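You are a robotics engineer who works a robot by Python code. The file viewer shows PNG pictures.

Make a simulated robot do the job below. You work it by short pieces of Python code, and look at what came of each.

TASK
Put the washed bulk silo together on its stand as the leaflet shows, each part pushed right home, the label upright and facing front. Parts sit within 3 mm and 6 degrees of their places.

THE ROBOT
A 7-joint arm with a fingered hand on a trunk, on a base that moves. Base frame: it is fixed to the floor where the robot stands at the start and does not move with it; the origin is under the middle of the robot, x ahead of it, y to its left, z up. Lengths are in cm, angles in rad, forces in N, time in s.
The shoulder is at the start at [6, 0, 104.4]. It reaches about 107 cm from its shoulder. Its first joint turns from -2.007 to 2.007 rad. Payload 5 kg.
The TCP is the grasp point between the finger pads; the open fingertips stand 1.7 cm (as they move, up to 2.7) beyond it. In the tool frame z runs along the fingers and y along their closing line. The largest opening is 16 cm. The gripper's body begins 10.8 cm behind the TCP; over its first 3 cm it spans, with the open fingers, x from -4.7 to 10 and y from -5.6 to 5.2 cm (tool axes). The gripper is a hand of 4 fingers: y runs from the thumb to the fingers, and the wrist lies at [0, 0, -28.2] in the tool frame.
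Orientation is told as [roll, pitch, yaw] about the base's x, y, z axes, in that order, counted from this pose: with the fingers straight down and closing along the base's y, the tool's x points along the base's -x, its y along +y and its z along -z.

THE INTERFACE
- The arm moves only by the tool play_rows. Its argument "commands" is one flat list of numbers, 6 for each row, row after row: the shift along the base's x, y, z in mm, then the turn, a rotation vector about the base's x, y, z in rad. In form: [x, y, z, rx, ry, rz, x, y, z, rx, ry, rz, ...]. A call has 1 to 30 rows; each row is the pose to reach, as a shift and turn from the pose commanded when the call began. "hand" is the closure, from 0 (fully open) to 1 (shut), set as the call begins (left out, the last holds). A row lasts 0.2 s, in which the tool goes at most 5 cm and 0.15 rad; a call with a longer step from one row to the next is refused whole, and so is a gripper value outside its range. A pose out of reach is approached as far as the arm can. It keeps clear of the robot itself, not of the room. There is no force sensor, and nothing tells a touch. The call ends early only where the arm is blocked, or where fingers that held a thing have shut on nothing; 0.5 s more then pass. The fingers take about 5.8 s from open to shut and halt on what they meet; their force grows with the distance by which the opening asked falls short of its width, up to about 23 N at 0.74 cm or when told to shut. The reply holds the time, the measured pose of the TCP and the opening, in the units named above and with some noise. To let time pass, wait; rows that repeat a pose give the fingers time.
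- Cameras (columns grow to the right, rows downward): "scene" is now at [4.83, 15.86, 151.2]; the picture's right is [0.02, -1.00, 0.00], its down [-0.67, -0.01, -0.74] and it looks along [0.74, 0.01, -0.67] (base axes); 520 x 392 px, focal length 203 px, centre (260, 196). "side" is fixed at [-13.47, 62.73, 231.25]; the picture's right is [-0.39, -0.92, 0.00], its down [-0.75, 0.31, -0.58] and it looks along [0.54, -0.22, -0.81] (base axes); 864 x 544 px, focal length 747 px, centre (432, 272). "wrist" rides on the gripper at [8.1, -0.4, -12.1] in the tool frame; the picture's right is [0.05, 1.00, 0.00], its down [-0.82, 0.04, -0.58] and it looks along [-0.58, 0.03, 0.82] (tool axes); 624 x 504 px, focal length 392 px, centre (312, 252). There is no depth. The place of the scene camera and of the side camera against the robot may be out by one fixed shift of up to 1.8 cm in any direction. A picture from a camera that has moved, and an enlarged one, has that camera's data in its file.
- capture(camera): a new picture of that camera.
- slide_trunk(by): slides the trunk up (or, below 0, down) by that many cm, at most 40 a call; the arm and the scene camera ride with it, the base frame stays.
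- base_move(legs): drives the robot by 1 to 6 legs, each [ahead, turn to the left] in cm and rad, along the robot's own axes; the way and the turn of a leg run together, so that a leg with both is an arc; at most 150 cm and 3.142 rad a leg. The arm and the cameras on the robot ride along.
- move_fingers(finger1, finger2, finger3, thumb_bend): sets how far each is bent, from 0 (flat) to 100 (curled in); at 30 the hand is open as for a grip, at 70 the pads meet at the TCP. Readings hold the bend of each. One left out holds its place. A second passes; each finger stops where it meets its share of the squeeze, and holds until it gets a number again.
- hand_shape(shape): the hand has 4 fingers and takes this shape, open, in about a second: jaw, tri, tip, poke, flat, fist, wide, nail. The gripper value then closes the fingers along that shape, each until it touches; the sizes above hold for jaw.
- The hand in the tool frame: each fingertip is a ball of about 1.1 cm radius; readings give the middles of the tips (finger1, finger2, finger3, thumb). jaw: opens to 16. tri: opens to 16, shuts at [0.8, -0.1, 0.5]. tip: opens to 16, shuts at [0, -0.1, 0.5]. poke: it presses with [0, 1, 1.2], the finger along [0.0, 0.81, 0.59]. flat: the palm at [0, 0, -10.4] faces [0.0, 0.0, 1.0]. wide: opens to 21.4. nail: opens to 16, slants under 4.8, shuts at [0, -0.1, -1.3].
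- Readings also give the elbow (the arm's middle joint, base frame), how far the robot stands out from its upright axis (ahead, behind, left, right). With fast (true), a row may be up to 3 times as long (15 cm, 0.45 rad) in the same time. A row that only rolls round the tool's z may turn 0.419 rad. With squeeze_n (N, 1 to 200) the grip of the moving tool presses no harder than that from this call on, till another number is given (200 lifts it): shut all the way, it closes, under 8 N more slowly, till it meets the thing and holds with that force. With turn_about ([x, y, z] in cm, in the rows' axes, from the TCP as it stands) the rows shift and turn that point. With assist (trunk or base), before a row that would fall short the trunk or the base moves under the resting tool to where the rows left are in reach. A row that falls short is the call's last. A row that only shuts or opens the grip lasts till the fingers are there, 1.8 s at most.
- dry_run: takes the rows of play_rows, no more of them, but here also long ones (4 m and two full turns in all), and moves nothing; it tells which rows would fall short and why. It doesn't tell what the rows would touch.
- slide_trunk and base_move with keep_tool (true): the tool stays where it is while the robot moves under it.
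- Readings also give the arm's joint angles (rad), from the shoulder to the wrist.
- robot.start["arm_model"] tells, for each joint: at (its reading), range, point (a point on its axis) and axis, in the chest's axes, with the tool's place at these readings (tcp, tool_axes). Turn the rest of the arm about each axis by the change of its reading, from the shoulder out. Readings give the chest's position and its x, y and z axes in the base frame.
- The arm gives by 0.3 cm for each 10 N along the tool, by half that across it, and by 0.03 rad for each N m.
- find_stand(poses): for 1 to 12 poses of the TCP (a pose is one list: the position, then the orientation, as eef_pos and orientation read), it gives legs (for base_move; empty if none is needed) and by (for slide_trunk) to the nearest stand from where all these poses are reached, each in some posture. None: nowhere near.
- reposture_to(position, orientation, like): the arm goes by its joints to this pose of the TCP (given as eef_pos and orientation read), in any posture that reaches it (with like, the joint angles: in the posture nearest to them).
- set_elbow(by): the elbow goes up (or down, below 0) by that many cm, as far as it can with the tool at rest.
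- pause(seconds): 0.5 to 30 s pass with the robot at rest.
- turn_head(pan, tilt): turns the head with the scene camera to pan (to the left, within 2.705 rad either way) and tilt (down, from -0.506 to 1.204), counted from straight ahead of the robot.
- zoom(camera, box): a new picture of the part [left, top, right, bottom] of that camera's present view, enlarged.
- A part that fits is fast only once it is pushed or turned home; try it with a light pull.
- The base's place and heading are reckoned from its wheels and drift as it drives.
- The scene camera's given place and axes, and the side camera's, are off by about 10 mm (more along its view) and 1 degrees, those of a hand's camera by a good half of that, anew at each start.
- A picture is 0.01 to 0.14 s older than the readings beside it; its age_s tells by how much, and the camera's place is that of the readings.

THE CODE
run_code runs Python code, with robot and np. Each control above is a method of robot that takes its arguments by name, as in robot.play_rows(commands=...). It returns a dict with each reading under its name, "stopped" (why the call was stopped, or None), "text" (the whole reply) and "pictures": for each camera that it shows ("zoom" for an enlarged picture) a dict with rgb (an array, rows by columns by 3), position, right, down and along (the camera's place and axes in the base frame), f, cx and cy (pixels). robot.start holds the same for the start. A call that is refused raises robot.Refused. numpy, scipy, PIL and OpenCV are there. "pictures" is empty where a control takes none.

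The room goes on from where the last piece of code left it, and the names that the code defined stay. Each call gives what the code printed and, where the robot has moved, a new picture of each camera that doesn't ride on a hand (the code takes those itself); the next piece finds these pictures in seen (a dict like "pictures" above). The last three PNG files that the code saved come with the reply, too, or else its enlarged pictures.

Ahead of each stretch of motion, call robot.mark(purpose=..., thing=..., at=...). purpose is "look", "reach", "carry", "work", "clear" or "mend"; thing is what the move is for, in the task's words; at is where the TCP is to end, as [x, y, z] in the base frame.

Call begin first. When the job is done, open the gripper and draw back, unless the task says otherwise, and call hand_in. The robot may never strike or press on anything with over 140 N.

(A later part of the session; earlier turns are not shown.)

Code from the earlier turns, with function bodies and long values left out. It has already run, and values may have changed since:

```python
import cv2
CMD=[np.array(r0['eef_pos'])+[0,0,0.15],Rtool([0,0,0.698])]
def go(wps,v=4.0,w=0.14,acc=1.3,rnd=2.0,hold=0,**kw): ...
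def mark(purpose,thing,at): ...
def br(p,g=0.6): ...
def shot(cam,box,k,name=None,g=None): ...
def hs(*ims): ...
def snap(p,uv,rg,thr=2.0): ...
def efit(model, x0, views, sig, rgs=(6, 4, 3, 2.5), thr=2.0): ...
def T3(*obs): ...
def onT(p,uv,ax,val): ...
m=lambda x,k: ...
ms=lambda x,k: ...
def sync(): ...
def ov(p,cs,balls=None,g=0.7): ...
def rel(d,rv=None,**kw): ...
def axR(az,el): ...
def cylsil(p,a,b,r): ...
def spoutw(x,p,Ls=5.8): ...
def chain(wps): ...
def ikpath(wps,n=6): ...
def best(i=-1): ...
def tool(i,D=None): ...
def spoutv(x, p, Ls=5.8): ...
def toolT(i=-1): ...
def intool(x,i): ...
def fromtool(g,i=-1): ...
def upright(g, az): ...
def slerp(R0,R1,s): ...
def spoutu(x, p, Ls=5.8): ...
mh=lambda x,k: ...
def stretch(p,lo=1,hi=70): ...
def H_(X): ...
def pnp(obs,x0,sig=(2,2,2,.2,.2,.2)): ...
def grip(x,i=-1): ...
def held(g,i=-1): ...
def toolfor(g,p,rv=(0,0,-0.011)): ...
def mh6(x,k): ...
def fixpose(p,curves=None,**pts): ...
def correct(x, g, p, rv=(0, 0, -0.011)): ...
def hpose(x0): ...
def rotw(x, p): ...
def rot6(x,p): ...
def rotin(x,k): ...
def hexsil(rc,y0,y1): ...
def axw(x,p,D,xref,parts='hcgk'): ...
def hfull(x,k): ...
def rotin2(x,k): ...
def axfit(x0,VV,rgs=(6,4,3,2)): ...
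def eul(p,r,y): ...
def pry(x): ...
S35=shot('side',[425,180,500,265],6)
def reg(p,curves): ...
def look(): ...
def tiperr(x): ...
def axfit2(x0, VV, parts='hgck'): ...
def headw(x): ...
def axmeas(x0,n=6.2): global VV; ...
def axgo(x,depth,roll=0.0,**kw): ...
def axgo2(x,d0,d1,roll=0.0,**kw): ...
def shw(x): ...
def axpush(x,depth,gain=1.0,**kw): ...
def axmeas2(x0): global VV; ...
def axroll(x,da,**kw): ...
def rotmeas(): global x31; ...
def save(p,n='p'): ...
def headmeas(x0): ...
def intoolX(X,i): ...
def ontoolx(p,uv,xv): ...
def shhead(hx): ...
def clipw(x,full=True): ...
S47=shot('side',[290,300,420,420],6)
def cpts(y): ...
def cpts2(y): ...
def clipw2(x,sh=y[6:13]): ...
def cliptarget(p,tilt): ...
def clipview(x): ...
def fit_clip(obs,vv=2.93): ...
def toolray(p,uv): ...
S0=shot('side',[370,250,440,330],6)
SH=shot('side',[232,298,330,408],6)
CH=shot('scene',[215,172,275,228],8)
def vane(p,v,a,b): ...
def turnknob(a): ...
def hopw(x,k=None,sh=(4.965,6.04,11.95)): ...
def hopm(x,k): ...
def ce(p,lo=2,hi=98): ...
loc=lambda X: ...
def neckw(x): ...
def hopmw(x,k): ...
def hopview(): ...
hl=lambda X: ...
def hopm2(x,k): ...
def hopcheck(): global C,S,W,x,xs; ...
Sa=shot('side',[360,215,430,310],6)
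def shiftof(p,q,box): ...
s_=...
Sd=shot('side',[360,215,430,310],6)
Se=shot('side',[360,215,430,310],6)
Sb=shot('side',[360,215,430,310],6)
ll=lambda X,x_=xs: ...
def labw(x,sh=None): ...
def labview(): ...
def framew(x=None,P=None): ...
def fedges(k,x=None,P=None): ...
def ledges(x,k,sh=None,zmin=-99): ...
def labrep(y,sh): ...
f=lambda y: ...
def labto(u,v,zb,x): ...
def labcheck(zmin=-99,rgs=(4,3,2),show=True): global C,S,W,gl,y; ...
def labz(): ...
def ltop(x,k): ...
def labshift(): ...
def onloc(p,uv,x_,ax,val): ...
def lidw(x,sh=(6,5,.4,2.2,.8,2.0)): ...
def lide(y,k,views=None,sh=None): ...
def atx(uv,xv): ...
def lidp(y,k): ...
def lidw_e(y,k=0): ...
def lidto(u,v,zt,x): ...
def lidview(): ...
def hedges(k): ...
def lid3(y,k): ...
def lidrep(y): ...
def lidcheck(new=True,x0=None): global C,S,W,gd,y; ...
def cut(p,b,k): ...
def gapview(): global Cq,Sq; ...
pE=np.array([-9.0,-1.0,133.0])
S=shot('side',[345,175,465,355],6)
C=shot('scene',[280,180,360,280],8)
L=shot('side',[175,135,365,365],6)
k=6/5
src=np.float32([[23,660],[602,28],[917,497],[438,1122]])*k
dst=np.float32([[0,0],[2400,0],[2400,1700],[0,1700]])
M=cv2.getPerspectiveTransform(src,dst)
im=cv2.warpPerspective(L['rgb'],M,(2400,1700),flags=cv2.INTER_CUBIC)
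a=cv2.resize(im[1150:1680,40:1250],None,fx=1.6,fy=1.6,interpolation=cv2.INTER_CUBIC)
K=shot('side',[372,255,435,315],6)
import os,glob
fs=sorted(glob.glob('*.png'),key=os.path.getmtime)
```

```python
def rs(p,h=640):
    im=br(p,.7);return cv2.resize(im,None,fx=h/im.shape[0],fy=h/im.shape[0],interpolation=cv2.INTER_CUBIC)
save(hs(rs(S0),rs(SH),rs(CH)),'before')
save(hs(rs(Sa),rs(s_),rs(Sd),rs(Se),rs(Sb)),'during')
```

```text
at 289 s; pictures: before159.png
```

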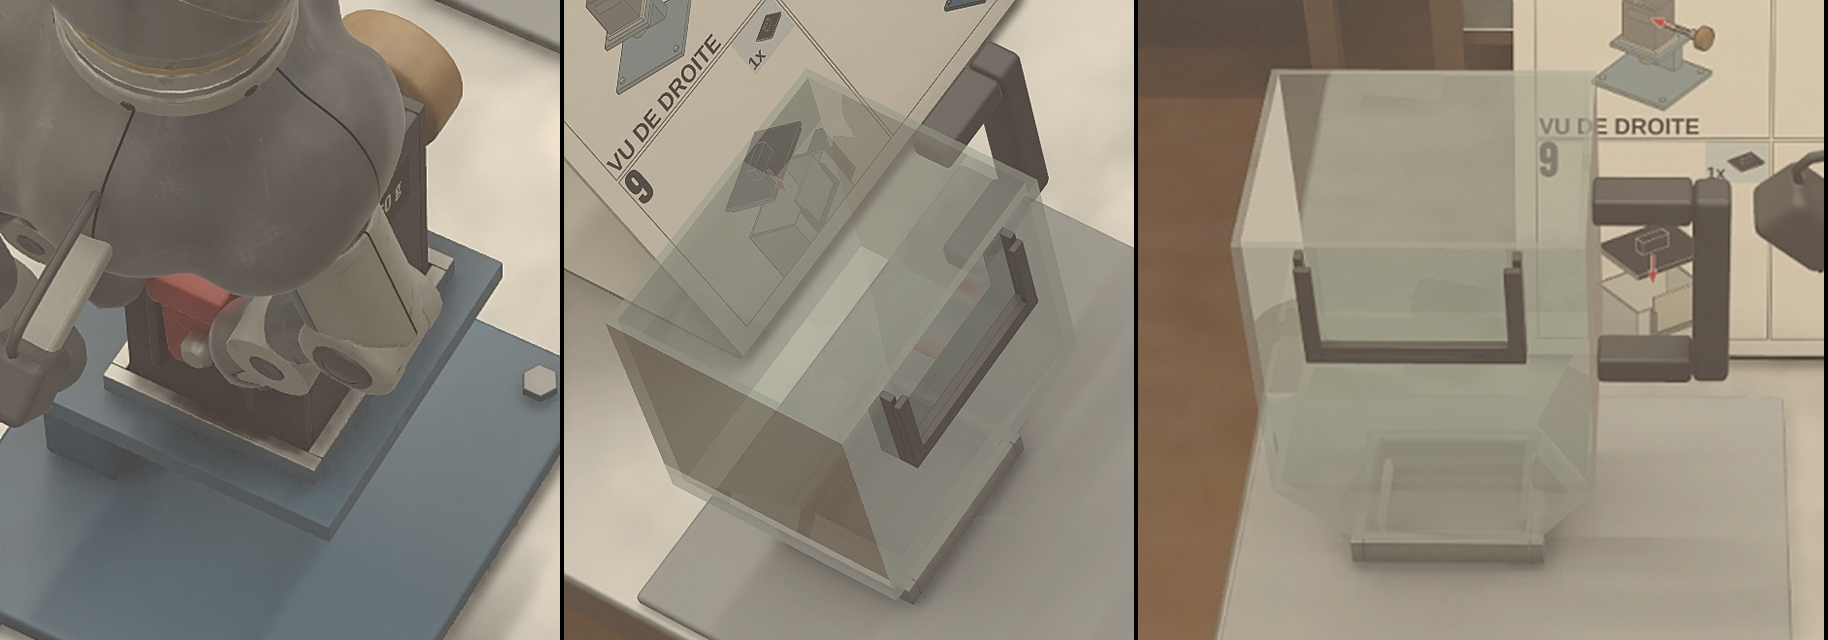

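```python
save(hs(rs(S47),rs(S35),rs(Sb)),'bare')
```

```text
at 289 s; pictures: bare161.png
```

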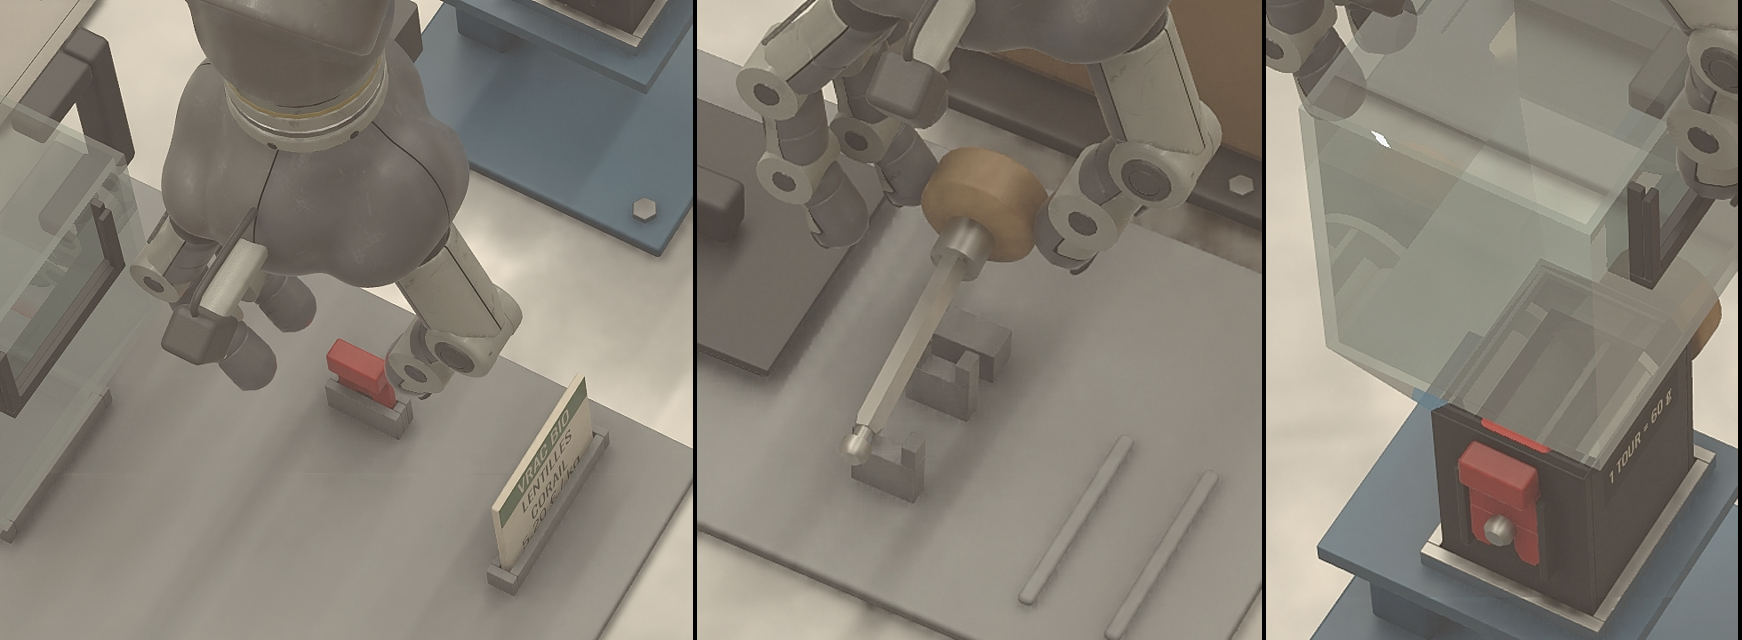

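Request:
hand_in()

```text
Handed in.
```

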